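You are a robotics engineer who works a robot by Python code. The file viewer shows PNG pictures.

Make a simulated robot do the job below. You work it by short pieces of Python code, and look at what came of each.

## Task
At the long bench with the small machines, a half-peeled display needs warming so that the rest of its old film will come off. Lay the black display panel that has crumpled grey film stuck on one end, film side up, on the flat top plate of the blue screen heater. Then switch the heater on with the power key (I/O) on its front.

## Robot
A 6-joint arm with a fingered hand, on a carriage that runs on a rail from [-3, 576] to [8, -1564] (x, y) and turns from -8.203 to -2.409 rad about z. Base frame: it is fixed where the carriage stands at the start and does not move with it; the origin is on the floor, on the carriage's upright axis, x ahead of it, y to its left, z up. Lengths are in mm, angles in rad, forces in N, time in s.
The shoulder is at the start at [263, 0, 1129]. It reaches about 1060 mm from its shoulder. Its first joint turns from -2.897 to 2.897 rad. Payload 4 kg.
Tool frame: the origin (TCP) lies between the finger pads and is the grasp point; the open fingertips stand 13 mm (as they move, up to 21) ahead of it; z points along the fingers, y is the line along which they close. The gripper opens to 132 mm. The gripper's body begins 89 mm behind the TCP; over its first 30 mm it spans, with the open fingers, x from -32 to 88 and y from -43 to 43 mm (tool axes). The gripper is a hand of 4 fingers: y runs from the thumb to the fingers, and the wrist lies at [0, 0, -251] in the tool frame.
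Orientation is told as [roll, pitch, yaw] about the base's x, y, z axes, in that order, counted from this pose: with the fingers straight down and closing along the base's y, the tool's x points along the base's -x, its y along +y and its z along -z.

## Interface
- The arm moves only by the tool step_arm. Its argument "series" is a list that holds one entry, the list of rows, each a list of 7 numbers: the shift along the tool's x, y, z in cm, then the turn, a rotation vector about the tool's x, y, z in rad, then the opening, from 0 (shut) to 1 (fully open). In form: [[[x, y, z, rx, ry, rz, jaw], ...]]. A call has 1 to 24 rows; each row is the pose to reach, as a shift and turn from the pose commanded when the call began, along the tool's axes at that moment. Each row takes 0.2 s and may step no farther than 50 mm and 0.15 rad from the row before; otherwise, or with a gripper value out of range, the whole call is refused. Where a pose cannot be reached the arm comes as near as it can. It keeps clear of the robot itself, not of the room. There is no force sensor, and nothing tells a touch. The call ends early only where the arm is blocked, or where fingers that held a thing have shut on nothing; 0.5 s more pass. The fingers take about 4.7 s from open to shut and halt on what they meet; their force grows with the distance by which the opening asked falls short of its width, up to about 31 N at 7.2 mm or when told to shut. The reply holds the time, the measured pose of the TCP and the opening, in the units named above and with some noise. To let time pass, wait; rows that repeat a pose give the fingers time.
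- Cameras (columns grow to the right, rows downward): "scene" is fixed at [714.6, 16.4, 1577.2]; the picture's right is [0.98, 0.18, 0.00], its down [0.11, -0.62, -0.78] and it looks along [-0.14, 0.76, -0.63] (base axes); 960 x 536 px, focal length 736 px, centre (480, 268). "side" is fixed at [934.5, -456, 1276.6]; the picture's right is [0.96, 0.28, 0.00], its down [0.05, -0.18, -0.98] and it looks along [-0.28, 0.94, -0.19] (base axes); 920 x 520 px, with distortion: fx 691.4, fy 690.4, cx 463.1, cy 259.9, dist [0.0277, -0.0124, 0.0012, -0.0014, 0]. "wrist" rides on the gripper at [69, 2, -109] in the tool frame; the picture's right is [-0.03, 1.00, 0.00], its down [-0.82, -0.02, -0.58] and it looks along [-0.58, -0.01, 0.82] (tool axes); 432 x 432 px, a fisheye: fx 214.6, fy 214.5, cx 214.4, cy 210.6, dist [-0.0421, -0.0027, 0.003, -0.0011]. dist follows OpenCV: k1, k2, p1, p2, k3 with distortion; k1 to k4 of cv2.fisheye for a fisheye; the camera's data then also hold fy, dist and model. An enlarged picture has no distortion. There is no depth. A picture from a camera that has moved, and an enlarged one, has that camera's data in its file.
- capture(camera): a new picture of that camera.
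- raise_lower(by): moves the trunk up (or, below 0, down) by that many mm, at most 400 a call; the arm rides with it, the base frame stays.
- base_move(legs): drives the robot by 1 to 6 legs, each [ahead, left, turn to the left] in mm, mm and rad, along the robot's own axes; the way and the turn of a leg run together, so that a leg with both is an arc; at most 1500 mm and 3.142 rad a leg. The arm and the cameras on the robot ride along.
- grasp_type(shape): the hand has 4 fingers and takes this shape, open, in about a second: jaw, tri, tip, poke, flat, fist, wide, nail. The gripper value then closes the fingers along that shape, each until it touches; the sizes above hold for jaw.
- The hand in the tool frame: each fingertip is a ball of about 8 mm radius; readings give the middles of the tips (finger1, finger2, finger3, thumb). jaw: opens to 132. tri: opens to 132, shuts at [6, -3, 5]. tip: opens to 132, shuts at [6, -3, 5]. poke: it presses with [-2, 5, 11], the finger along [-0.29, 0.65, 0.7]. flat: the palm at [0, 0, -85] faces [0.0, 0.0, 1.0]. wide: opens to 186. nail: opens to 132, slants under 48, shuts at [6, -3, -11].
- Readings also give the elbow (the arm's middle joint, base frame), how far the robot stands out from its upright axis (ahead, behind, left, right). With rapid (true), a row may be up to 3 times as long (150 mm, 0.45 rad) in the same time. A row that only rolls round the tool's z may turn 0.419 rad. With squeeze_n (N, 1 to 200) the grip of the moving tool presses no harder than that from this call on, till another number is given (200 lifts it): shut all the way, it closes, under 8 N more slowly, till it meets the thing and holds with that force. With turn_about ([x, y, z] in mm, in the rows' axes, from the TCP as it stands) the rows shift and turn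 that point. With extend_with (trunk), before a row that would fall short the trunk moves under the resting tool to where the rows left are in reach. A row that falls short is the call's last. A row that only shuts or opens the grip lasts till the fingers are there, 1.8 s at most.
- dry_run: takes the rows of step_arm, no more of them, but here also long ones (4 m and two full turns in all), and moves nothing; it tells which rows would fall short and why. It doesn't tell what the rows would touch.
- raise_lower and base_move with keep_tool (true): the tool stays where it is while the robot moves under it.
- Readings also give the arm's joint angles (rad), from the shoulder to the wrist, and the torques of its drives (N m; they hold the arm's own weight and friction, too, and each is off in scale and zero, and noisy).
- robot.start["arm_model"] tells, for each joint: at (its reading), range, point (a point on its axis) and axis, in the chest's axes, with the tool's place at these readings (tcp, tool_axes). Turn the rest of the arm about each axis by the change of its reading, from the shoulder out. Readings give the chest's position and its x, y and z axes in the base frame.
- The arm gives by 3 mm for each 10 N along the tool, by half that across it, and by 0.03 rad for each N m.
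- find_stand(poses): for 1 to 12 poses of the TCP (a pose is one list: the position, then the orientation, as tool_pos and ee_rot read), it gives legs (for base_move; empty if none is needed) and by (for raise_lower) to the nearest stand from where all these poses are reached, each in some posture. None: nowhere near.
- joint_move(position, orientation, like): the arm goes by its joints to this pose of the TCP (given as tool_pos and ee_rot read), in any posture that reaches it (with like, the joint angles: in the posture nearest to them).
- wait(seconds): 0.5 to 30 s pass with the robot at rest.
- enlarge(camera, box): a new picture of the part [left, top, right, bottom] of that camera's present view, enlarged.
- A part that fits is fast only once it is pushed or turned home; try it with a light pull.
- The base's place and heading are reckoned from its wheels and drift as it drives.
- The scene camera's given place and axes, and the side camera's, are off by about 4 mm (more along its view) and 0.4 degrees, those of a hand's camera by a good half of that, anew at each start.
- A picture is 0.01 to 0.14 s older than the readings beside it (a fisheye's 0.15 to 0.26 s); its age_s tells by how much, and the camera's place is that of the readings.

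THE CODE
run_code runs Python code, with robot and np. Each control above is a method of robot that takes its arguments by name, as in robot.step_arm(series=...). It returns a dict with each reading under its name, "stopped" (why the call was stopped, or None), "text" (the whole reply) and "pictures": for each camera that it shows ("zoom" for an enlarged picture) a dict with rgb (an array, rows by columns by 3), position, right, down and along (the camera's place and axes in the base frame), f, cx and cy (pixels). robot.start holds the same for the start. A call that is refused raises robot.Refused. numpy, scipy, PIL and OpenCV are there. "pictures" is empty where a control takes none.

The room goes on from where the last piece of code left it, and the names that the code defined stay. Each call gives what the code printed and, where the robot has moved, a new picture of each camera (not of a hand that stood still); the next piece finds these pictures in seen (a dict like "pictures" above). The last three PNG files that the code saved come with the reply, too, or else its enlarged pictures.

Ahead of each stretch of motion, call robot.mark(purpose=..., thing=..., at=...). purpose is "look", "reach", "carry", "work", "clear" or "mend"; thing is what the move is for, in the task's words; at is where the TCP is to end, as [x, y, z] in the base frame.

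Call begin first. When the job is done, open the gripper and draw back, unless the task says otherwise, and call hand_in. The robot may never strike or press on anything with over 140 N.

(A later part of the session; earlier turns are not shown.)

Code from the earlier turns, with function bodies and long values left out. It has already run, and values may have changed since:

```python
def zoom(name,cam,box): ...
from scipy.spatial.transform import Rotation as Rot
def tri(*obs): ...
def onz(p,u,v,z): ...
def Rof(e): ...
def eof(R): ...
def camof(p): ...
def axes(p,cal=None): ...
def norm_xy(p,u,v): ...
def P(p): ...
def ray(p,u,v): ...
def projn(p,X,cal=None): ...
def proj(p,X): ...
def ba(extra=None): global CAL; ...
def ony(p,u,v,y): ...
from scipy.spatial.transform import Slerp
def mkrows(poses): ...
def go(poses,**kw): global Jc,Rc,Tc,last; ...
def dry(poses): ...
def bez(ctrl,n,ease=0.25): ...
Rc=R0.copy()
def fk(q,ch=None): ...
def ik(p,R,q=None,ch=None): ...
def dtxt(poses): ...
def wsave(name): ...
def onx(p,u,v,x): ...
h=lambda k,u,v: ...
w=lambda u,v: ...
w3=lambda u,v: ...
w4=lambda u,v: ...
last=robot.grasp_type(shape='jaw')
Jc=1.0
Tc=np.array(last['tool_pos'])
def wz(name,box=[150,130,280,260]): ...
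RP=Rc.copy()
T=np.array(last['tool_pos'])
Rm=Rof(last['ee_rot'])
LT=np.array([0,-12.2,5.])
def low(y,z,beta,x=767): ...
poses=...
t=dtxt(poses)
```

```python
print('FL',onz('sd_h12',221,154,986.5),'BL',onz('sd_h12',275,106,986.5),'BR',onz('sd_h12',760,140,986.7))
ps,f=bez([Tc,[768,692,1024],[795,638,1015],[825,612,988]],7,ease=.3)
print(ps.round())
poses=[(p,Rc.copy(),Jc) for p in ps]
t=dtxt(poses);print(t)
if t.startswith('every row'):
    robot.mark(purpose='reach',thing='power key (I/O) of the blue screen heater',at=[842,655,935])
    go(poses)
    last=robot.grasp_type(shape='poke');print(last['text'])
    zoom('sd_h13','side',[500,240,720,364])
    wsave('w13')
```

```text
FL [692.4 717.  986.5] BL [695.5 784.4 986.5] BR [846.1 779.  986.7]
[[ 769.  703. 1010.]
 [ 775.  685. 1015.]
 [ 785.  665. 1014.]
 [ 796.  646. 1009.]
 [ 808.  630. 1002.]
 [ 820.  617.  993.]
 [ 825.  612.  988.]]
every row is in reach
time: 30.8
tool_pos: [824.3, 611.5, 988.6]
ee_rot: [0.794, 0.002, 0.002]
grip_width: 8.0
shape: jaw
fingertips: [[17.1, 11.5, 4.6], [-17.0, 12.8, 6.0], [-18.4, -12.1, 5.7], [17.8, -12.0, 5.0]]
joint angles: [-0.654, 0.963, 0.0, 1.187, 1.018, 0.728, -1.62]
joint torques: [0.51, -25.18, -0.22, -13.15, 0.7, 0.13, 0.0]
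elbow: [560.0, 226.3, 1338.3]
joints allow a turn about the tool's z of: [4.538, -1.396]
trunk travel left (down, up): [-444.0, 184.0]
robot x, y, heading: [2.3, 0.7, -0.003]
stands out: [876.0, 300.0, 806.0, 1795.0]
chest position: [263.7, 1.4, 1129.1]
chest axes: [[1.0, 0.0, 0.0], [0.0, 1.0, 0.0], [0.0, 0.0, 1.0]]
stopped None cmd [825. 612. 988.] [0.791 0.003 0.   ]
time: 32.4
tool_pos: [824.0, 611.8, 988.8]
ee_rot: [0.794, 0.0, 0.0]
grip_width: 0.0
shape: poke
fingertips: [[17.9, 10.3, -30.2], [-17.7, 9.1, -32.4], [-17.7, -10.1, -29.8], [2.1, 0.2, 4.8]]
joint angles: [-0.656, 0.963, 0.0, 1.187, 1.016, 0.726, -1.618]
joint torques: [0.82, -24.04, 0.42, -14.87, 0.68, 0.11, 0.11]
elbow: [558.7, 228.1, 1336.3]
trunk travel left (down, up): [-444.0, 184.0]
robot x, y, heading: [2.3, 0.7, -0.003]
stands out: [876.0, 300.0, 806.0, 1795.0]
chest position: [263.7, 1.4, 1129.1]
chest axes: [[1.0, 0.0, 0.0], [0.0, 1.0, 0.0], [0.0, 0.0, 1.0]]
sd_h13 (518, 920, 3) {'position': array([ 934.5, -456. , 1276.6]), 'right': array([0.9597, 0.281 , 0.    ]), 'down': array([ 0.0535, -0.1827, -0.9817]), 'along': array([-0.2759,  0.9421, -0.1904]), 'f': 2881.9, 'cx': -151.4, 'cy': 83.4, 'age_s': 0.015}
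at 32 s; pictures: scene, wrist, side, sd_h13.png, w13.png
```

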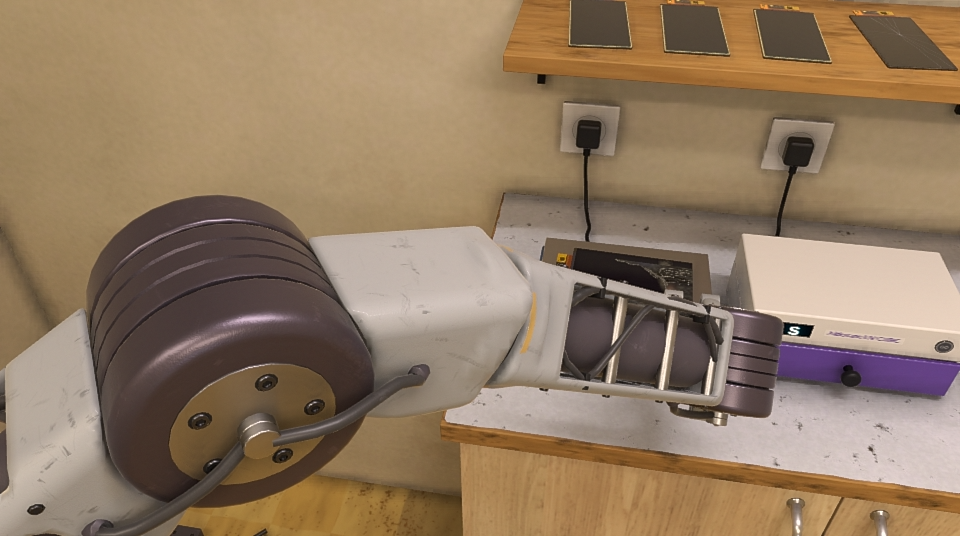

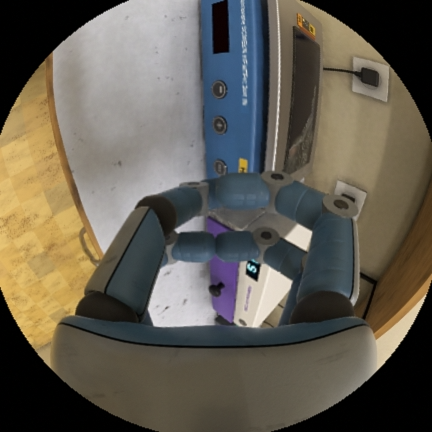

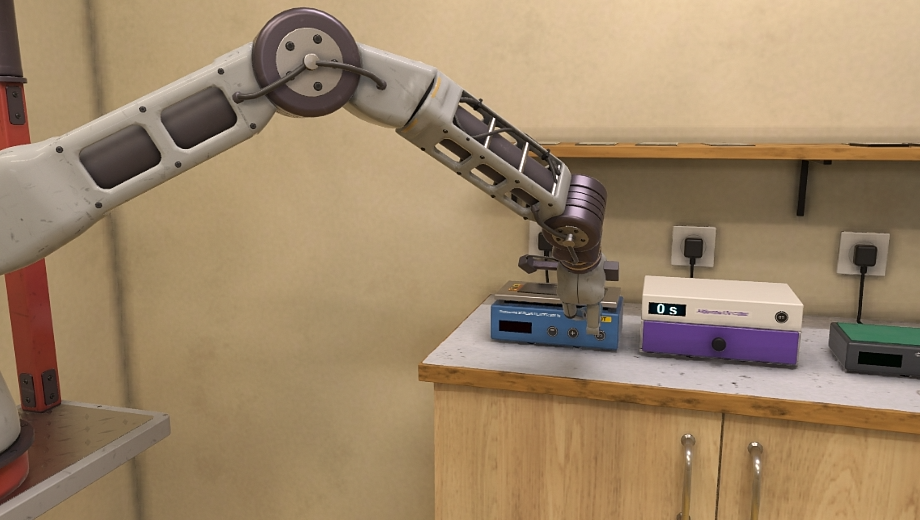

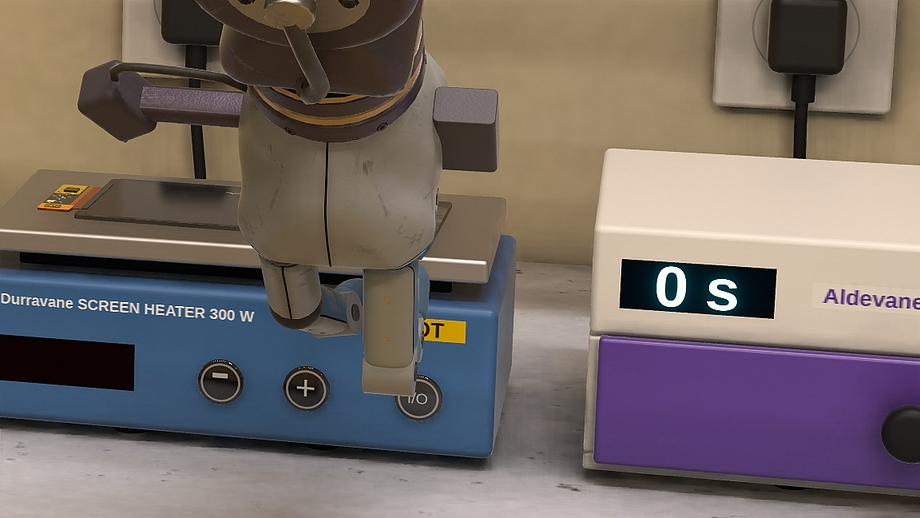

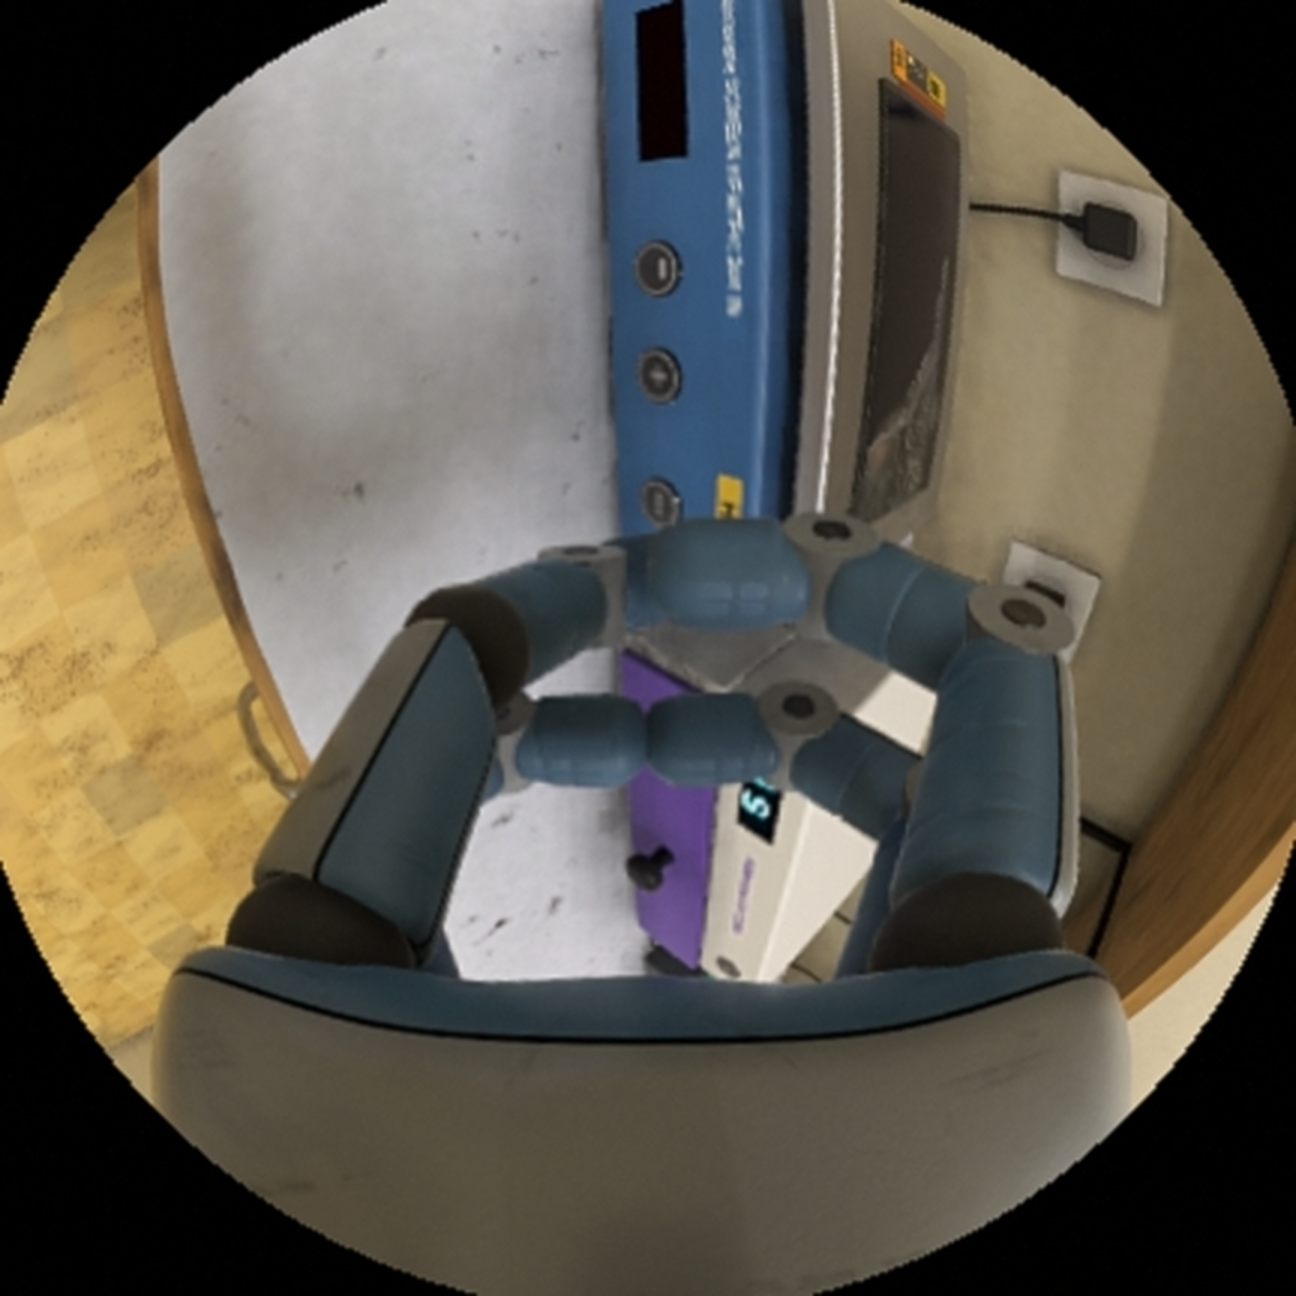

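```python
T=np.array(last['tool_pos']);Rm=Rof(last['ee_rot']);Jc=1.0
w13=lambda u,v:('w13',u/3-.33,v/3-.33)
K={}
for n,uv,tx in [('pin1',(831,529),27),('mid1',(1021,610),28),('pin2',(798,706),-9),('pin3',(505,712),-9)]:
    K[n]=Rm.T@(onx(*w13(*uv),T[0]-tx)-T);print(n,K[n].round(1))
K['mid3']=K['mid1']*[-1,-1,1]
print('IO by wrist',ony(*w13(657,501),679),'plus',ony(*w13(658,376),679))
TH=np.array([2.1,0.2,4.8]);beta=np.radians(39);RB=Rof([np.pi/2-beta,0,0])
def th(y,z=928.8,x=842.3): return (np.array([x,y,z])-RB@TH,RB,Jc)
for n,k in K.items(): print(n,'at press',(th(673)[0]+RB@k).round(1))
Tc=T.copy()
ps,f=bez([Tc,[840,630,940],th(662)[0]],6,ease=.3)
sl=Slerp([0,1],Rot.from_matrix([Rc,RB]))
poses=[(p,sl(min(k,1)).as_matrix(),Jc) for p,k in zip(ps,f)]
t=dtxt(poses+[th(676)]);print(t)
ok=(th(673)[0]+RB@K['mid3'])[2]>916
if t.startswith('every row') and ok:
    robot.mark(purpose='reach',thing='power key (I/O) of the blue screen heater',at=poses[-1][0].round().tolist())
    go(poses)
    zoom('sd_h14','side',[520,285,675,372])
    wz('w14',[130,110,300,280])
```

```text
pin1 [ 27.   30.  -22.4]
mid1 [ 28.   51.9 -47.6]
pin2 [ -9.   28.4 -23.6]
pin3 [ -9.  -26.4 -23.7]
IO by wrist [841.1 679.  928.4] plus [797.  679.  929.8]
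pin1 at press [817.4 670.7 969.1]
mid1 at press [ 816.4  664.8 1002. ]
pin2 at press [853.4 668.7 968.6]
pin3 at press [853.4 634.1 926.1]
mid3 at press [872.4 599.5 921.3]
every row is in reach
time: 34.2
tool_pos: [844.4, 657.3, 931.9]
ee_rot: [0.893, 0.0, -0.004]
grip_width: 0.0
shape: poke
fingertips: [[18.5, 11.2, -33.2], [-18.0, 10.8, -33.1], [-17.8, -11.2, -32.9], [0.2, 0.1, 6.3]]
joint angles: [-0.672, 1.157, 0.0, 0.995, 1.169, 0.721, -1.721]
joint torques: [1.29, -24.99, -0.24, -13.36, 0.68, 0.23, -0.09]
elbow: [578.8, 251.9, 1260.8]
joints allow a turn about the tool's z of: [4.712, -1.222]
trunk travel left (down, up): [-444.0, 184.0]
robot x, y, heading: [2.3, 0.7, -0.003]
stands out: [899.0, 300.0, 806.0, 1795.0]
chest position: [263.6, 1.4, 1129.1]
chest axes: [[1.0, 0.0, 0.0], [0.0, 1.0, 0.0], [0.0, 0.0, 1.0]]
stopped None cmd [844.4 658.1 931.7] [0.89 0.   0.  ]
sd_h14 (518, 920, 3) {'position': array([ 934.5, -456. , 1276.6]), 'right': array([0.9597, 0.281 , 0.    ]), 'down': array([ 0.0535, -0.1827, -0.9817]), 'along': array([-0.2759,  0.9421, -0.1904]), 'f': 4109.0, 'cx': -338.0, 'cy': -148.9, 'age_s': 0.034}
w14 (432, 432, 3) {'position': array([ 774.8,  574.4, 1001.8]), 'right': array([0.0273, 0.6275, 0.7781]), 'down': array([ 0.8143, -0.4654,  0.3467]), 'along': array([ 0.5797,  0.6243, -0.5237]), 'f': 464.9, 'cx': 214.0, 'cy': 260.1, 'age_s': 0.218}
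at 34 s; pictures: scene, wrist, side, sd_h14.png, w14.png
```

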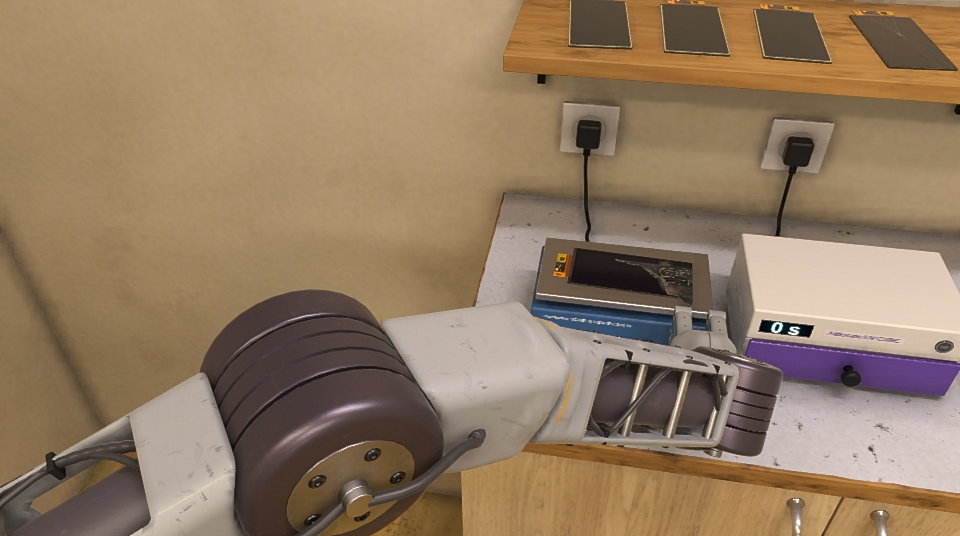

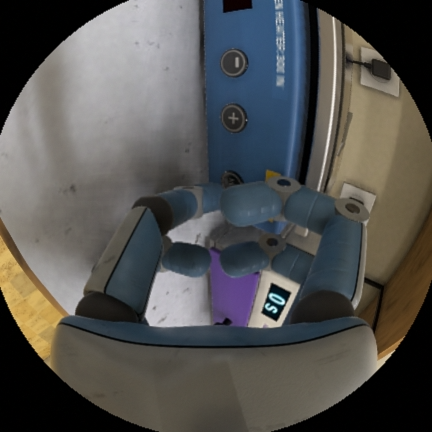

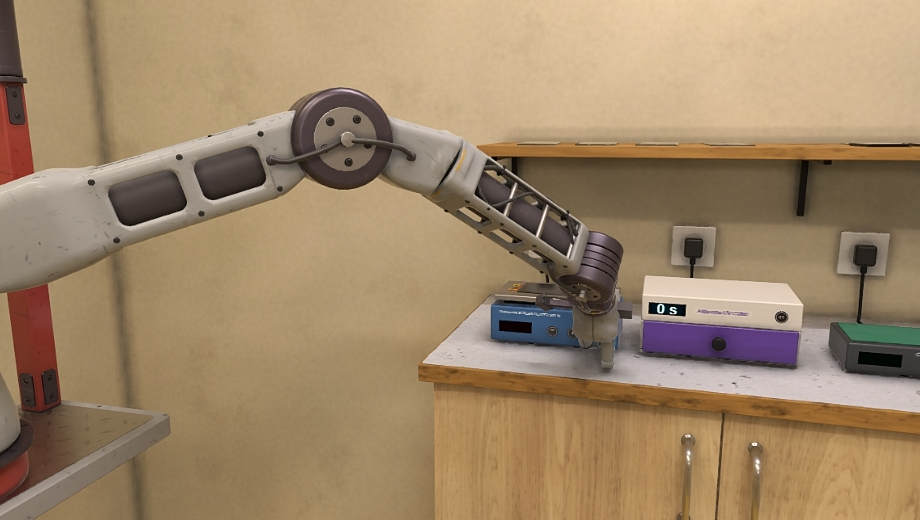

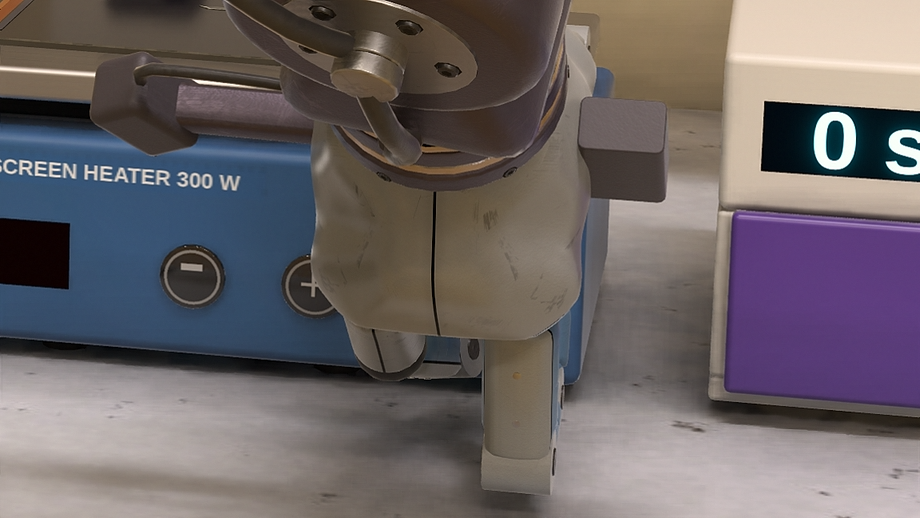

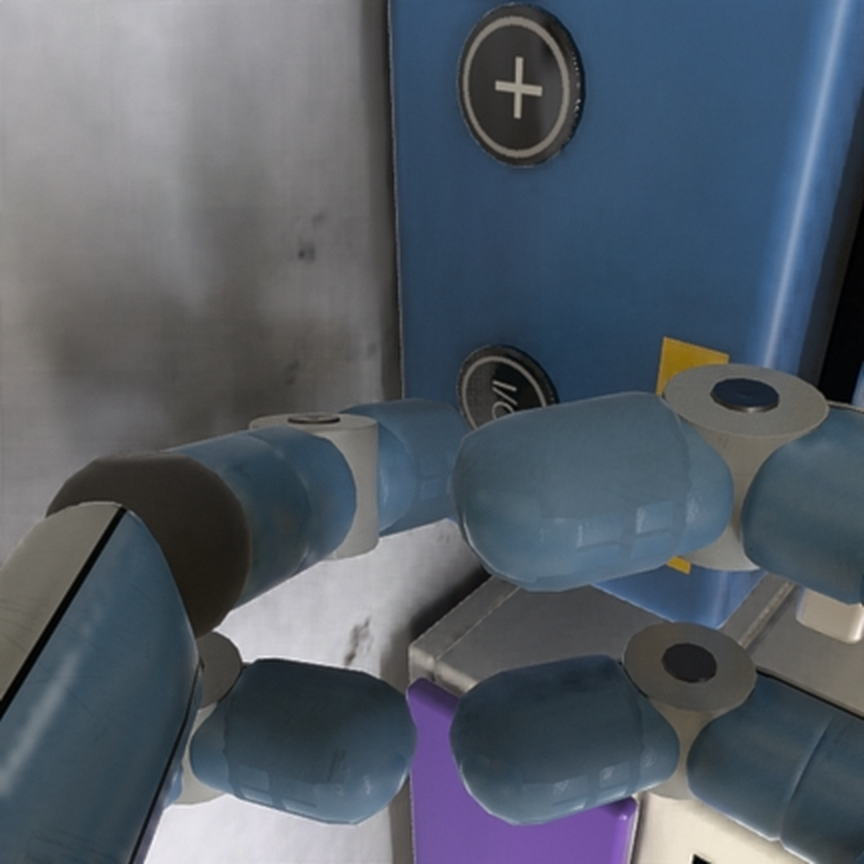

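```python
T=np.array(last['tool_pos']);Rm=Rof(last['ee_rot'])
for n,uv,tx in [('pin1',(745,393),27),('pin2',(689,663),-9),('tipT',(425,463),0.2)]:
    p=onx('w14',uv[0]/2,uv[1]/2,T[0]-tx);print(n,p,(Rm.T@(p-T)).round(1))
p=onx(seen['wrist'],353,208,T[0]-28);print('mid1',p,(Rm.T@(p-T)).round(1))
print('mid3 bottom',ony('sd_h14',516,493,581))
print('IO',ony('w14',505/2,400/2,679),'plus',ony('w14',518/2,87/2,679))
print('plus tri',tri(('w14',259,43.5),w13(658,376),('sd_heat',550,375),('w6',704/3-.33,541/3-.33)))
print('thumb',T+Rm@last['fingertips'][3])
```

```text
pin1 [817.4 657.  975.2] [ 27.   33.5 -27.5]
pin2 [853.4 655.6 975.2] [ -9.   32.7 -28.4]
tipT [844.2 660.8 930.1] [0.2 0.8 3.9]
mid1 [ 816.4  655.5 1009. ] [ 28.   58.9 -49.8]
mid3 bottom [863.6 581.  907.2]
IO [841.4 679.  931.4] plus [796.8 679.  932.1]
plus tri (array([797.1, 680. , 929.8]), [1.4, 0.7, 1.4, 0.7])
thumb [844.21988208 662.27089388 928.02730436]
at 34 s; pictures: none, as the robot has not moved
```

```python
B=Tc.copy()
poses=[(B+np.array(d),RB,Jc) for d in ((-1.5,4.5,.5),(-2,8.5,.5),(-2,11.5,.5),(-2,13.3,.5))]
robot.mark(purpose='work',thing='power key (I/O) of the blue screen heater',at=poses[-1][0].round().tolist())
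go(poses)
zoom('sd_h15','side',[480,270,635,357])
wz('w15',[130,110,300,280])
```

```text
time: 35.4
tool_pos: [844.0, 670.2, 932.2]
ee_rot: [0.893, -0.002, -0.006]
grip_width: 0.0
shape: poke
fingertips: [[18.5, 11.2, -33.2], [-18.0, 10.8, -33.1], [-17.8, -11.2, -32.9], [0.2, -0.6, 4.5]]
joint angles: [-0.686, 1.18, 0.0, 0.942, 1.14, 0.721, -1.674]
joint torques: [-1.1, -26.4, 0.28, -15.01, 1.03, 0.41, -0.04]
elbow: [577.8, 258.2, 1254.6]
joints allow a turn about the tool's z of: [4.538, -1.222]
trunk travel left (down, up): [-444.0, 184.0]
robot x, y, heading: [2.3, 0.7, -0.003]
stands out: [897.0, 300.0, 806.0, 1795.0]
chest position: [263.7, 1.2, 1129.0]
chest axes: [[1.0, -0.0003, 0.0], [0.0003, 1.0, 0.0001], [0.0, -0.0001, 1.0]]
stopped None cmd [842.4 671.4 932.2] [0.89 0.   0.  ]
sd_h15 (518, 920, 3) {'position': array([ 934.5, -456. , 1276.6]), 'right': array([0.9597, 0.281 , 0.    ]), 'down': array([ 0.0535, -0.1827, -0.9817]), 'along': array([-0.2759,  0.9421, -0.1904]), 'f': 4105.2, 'cx': -100.2, 'cy': -59.6, 'age_s': 0.042}
w15 (432, 432, 3) {'position': array([ 775.1,  586.7, 1002. ]), 'right': array([0.0273, 0.6273, 0.7783]), 'down': array([ 0.8123, -0.4677,  0.3485]), 'along': array([ 0.5827,  0.6227, -0.5223]), 'f': 464.9, 'cx': 214.0, 'cy': 260.1, 'age_s': 0.226}
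at 35 s; pictures: scene, wrist, side, sd_h15.png, w15.png
```

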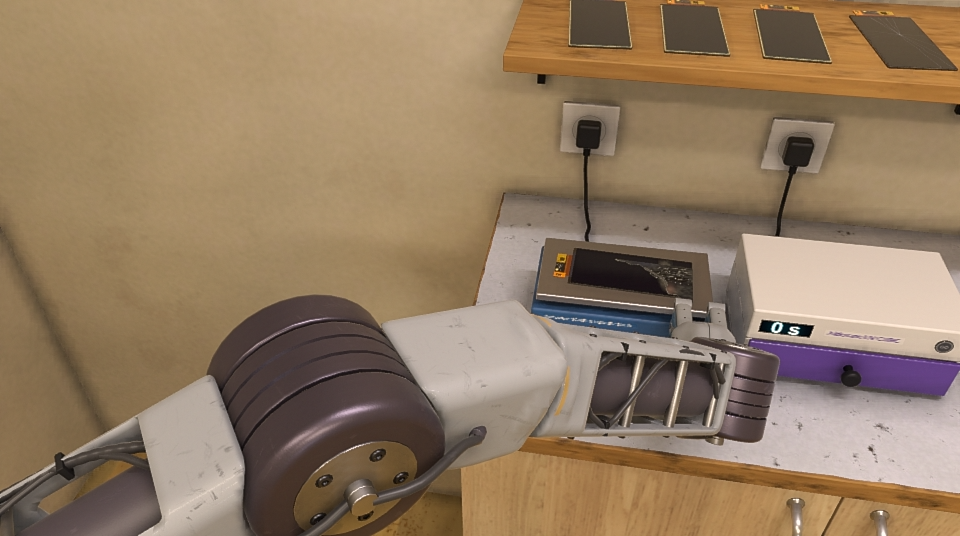

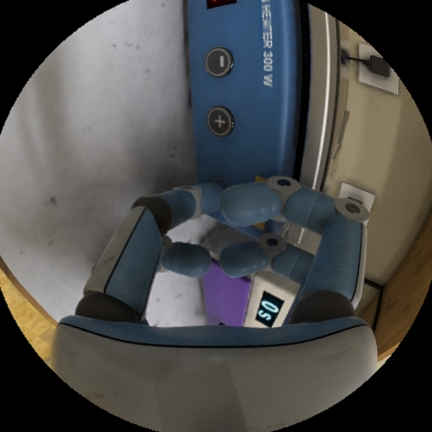

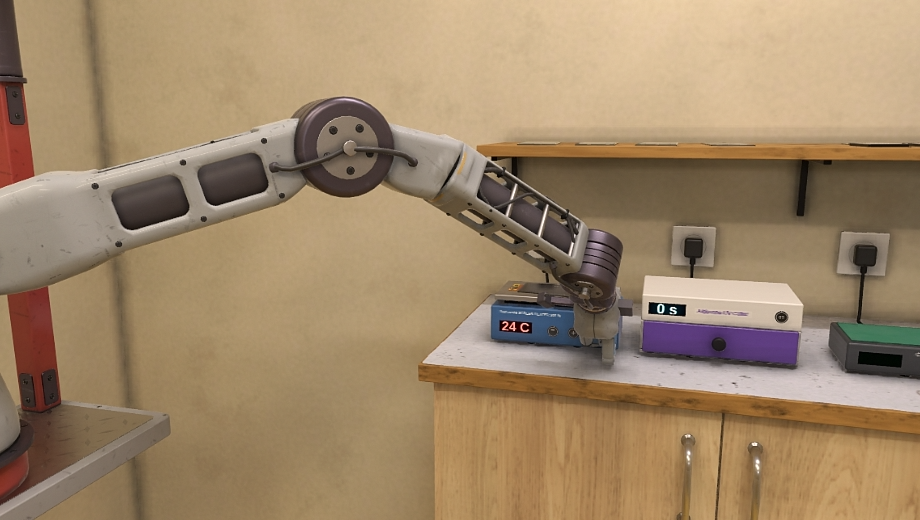

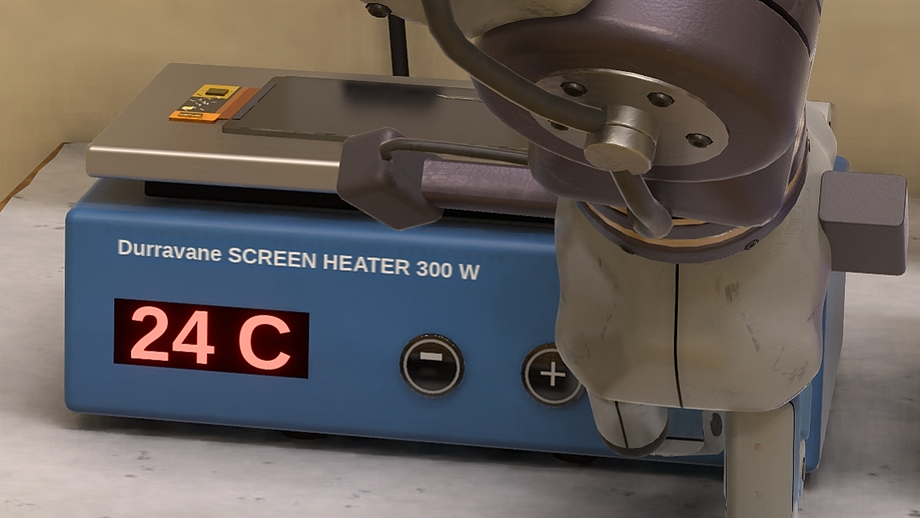

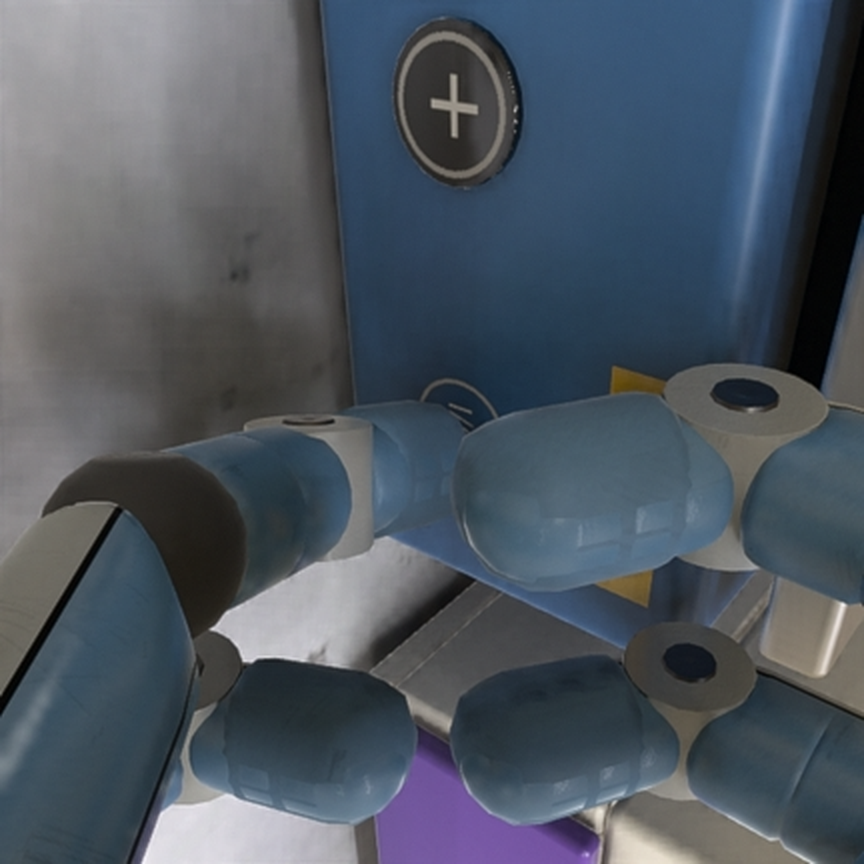

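```python
ps,f=bez([Tc,[842.4,615,934],[830,535,1010]],7,ease=.3)
poses=[(p,RB,1.0) for p in ps]
t=dtxt(poses);print(t)
if t.startswith('every row'):
    robot.mark(purpose='clear',thing='power key (I/O) of the blue screen heater',at=[830,535,1010])
    go(poses)
    last=robot.grasp_type(shape='jaw');print(last['text'])
    zoom('sc_end','scene',[515,230,735,380])
    zoom('sd_end','side',[480,270,635,357])
    wsave('w_end')
```

```text
every row is in reach
time: 37.4
tool_pos: [829.7, 535.2, 1009.9]
ee_rot: [0.895, 0.001, -0.005]
grip_width: 0.0
shape: poke
fingertips: [[18.5, 11.2, -33.2], [-18.0, 10.8, -33.1], [-17.8, -11.2, -32.9], [0.4, 0.6, 5.2]]
joint angles: [-0.539, 0.852, 0.0, 1.419, 1.251, 0.778, -1.939]
joint torques: [-0.09, -22.08, 0.59, -13.79, 0.78, 0.74, 0.04]
elbow: [563.2, 176.1, 1379.1]
joints allow a turn about the tool's z of: [4.887, -1.047]
trunk travel left (down, up): [-444.0, 184.0]
robot x, y, heading: [2.3, 0.7, -0.003]
stands out: [890.0, 300.0, 806.0, 1795.0]
chest position: [263.7, 1.4, 1129.0]
chest axes: [[1.0, 0.0, 0.0], [0.0, 1.0, 0.0], [0.0, 0.0, 1.0]]
stopped None cmd [ 830.  535. 1010.] [0.89 0.   0.  ]
time: 38.3
tool_pos: [829.6, 535.4, 1009.9]
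ee_rot: [0.892, -0.001, -0.003]
grip_width: 128.9
shape: jaw
fingertips: [[17.7, 70.2, 5.6], [-18.0, 70.9, 5.6], [-17.8, -70.7, 5.4], [15.9, -71.7, 6.3]]
joint angles: [-0.539, 0.852, 0.0, 1.417, 1.25, 0.778, -1.937]
joint torques: [0.48, -22.6, -0.06, -12.89, 0.76, 0.66, 0.01]
elbow: [563.2, 176.1, 1379.1]
trunk travel left (down, up): [-444.0, 184.0]
robot x, y, heading: [2.3, 0.7, -0.003]
stands out: [890.0, 300.0, 806.0, 1795.0]
chest position: [263.7, 1.4, 1129.1]
chest axes: [[1.0, 0.0, 0.0], [0.0, 1.0, 0.0], [0.0, 0.0, 1.0]]
sc_end (536, 960, 3) {'position': array([ 714.6,   16.4, 1577.2]), 'right': array([0.984 , 0.1783, 0.    ]), 'down': array([ 0.1125, -0.6207, -0.7759]), 'along': array([-0.1384,  0.7635, -0.6308]), 'f': 2631.1, 'cx': -38.1, 'cy': 135.8, 'age_s': 0.045}
sd_end (518, 920, 3) {'position': array([ 934.5, -456. , 1276.6]), 'right': array([0.9597, 0.281 , 0.    ]), 'down': array([ 0.0535, -0.1827, -0.9817]), 'along': array([-0.2759,  0.9421, -0.1904]), 'f': 4105.2, 'cx': -100.2, 'cy': -59.6, 'age_s': 0.028}
at 38 s; pictures: scene, wrist, side, sc_end.png, sd_end.png, w_end.png
```

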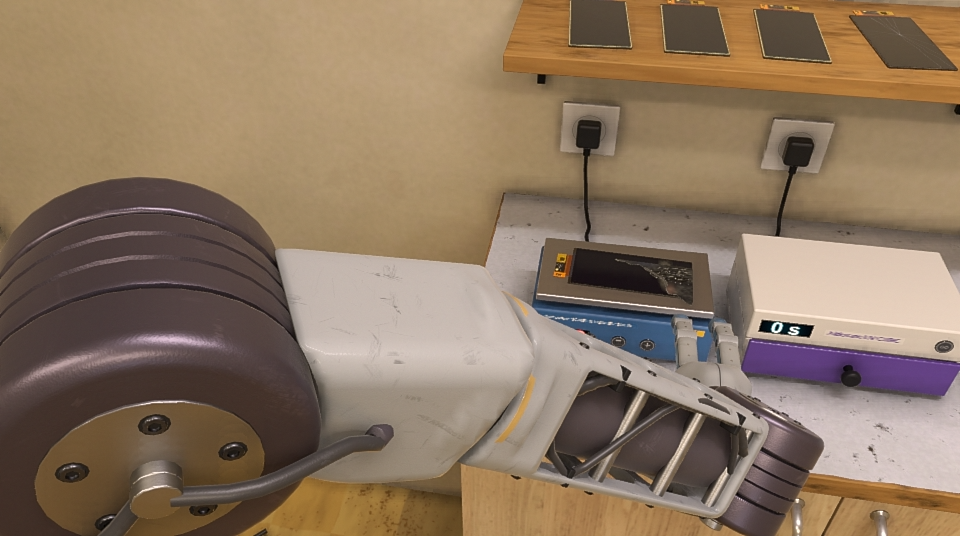

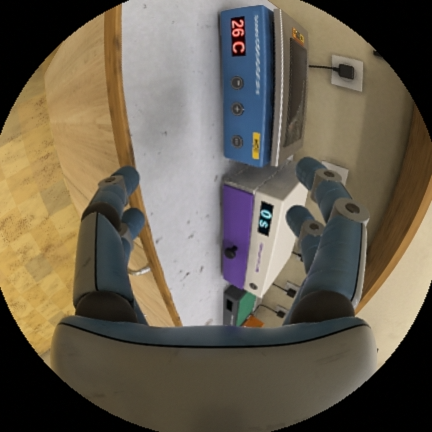

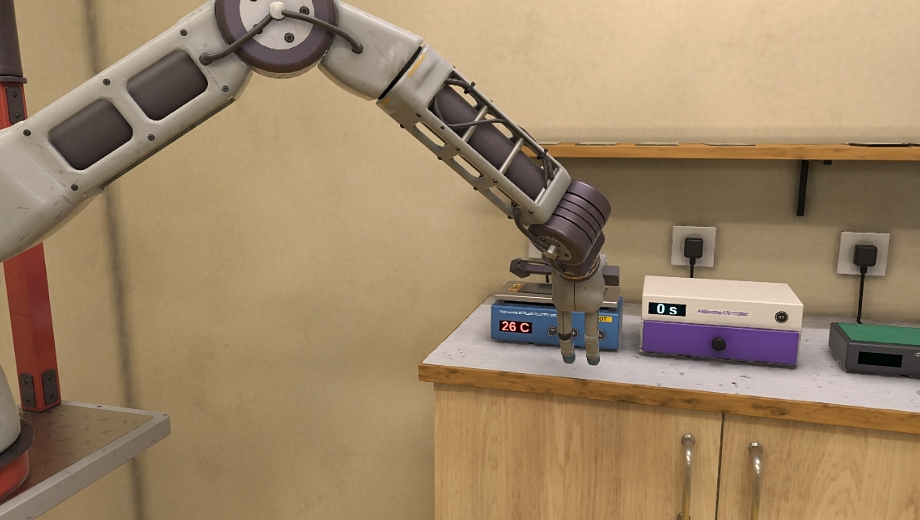

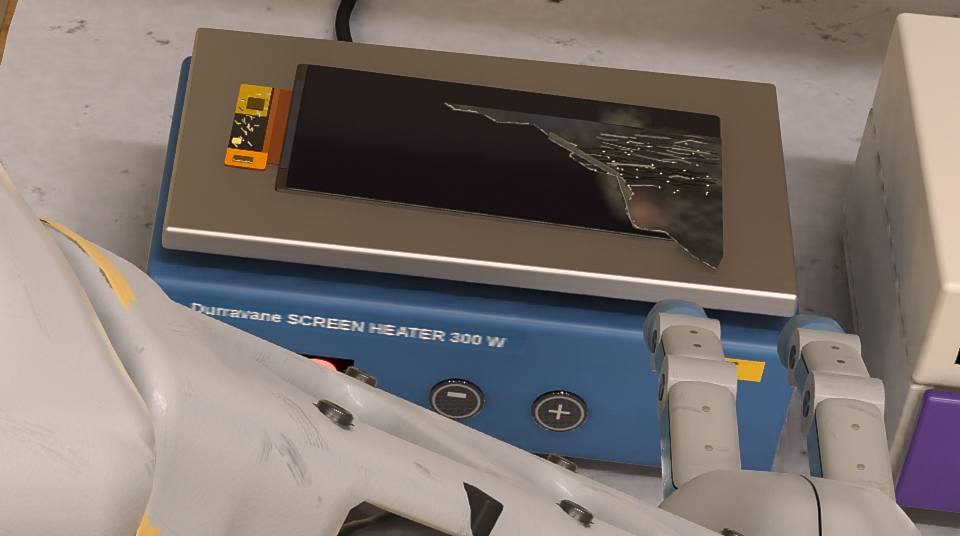

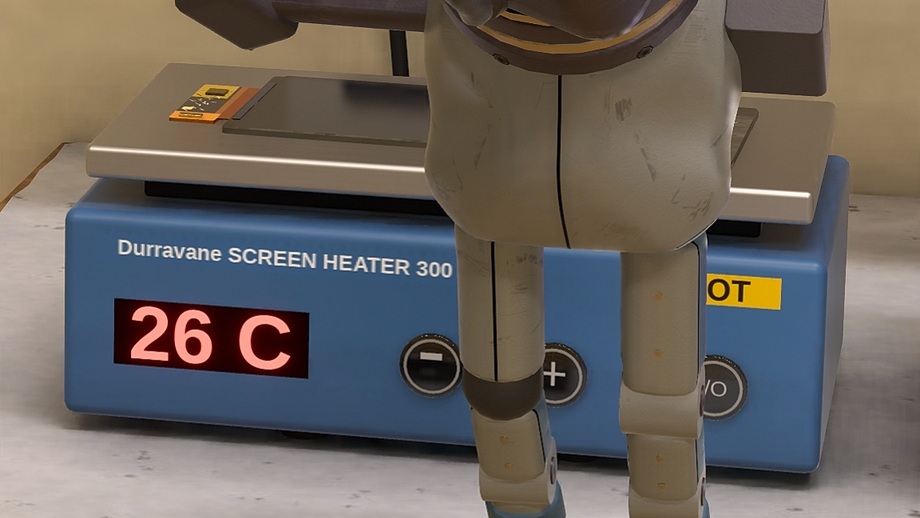

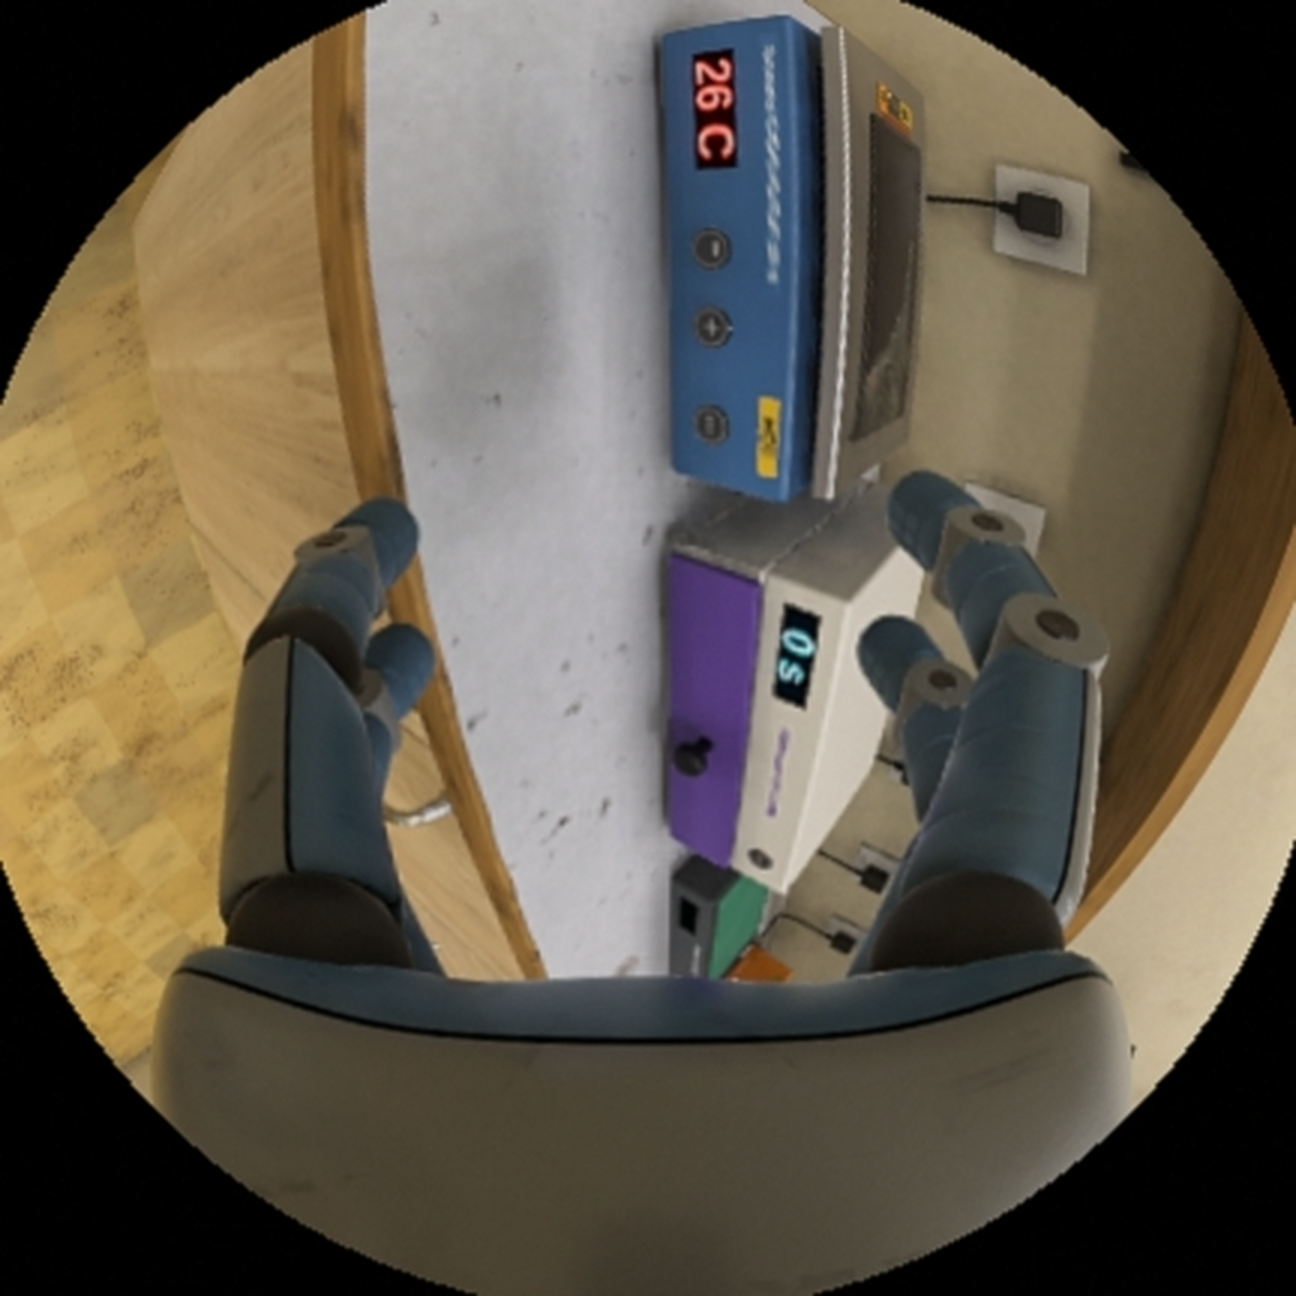

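Request:
hand_in()

```text
Handed in.
```

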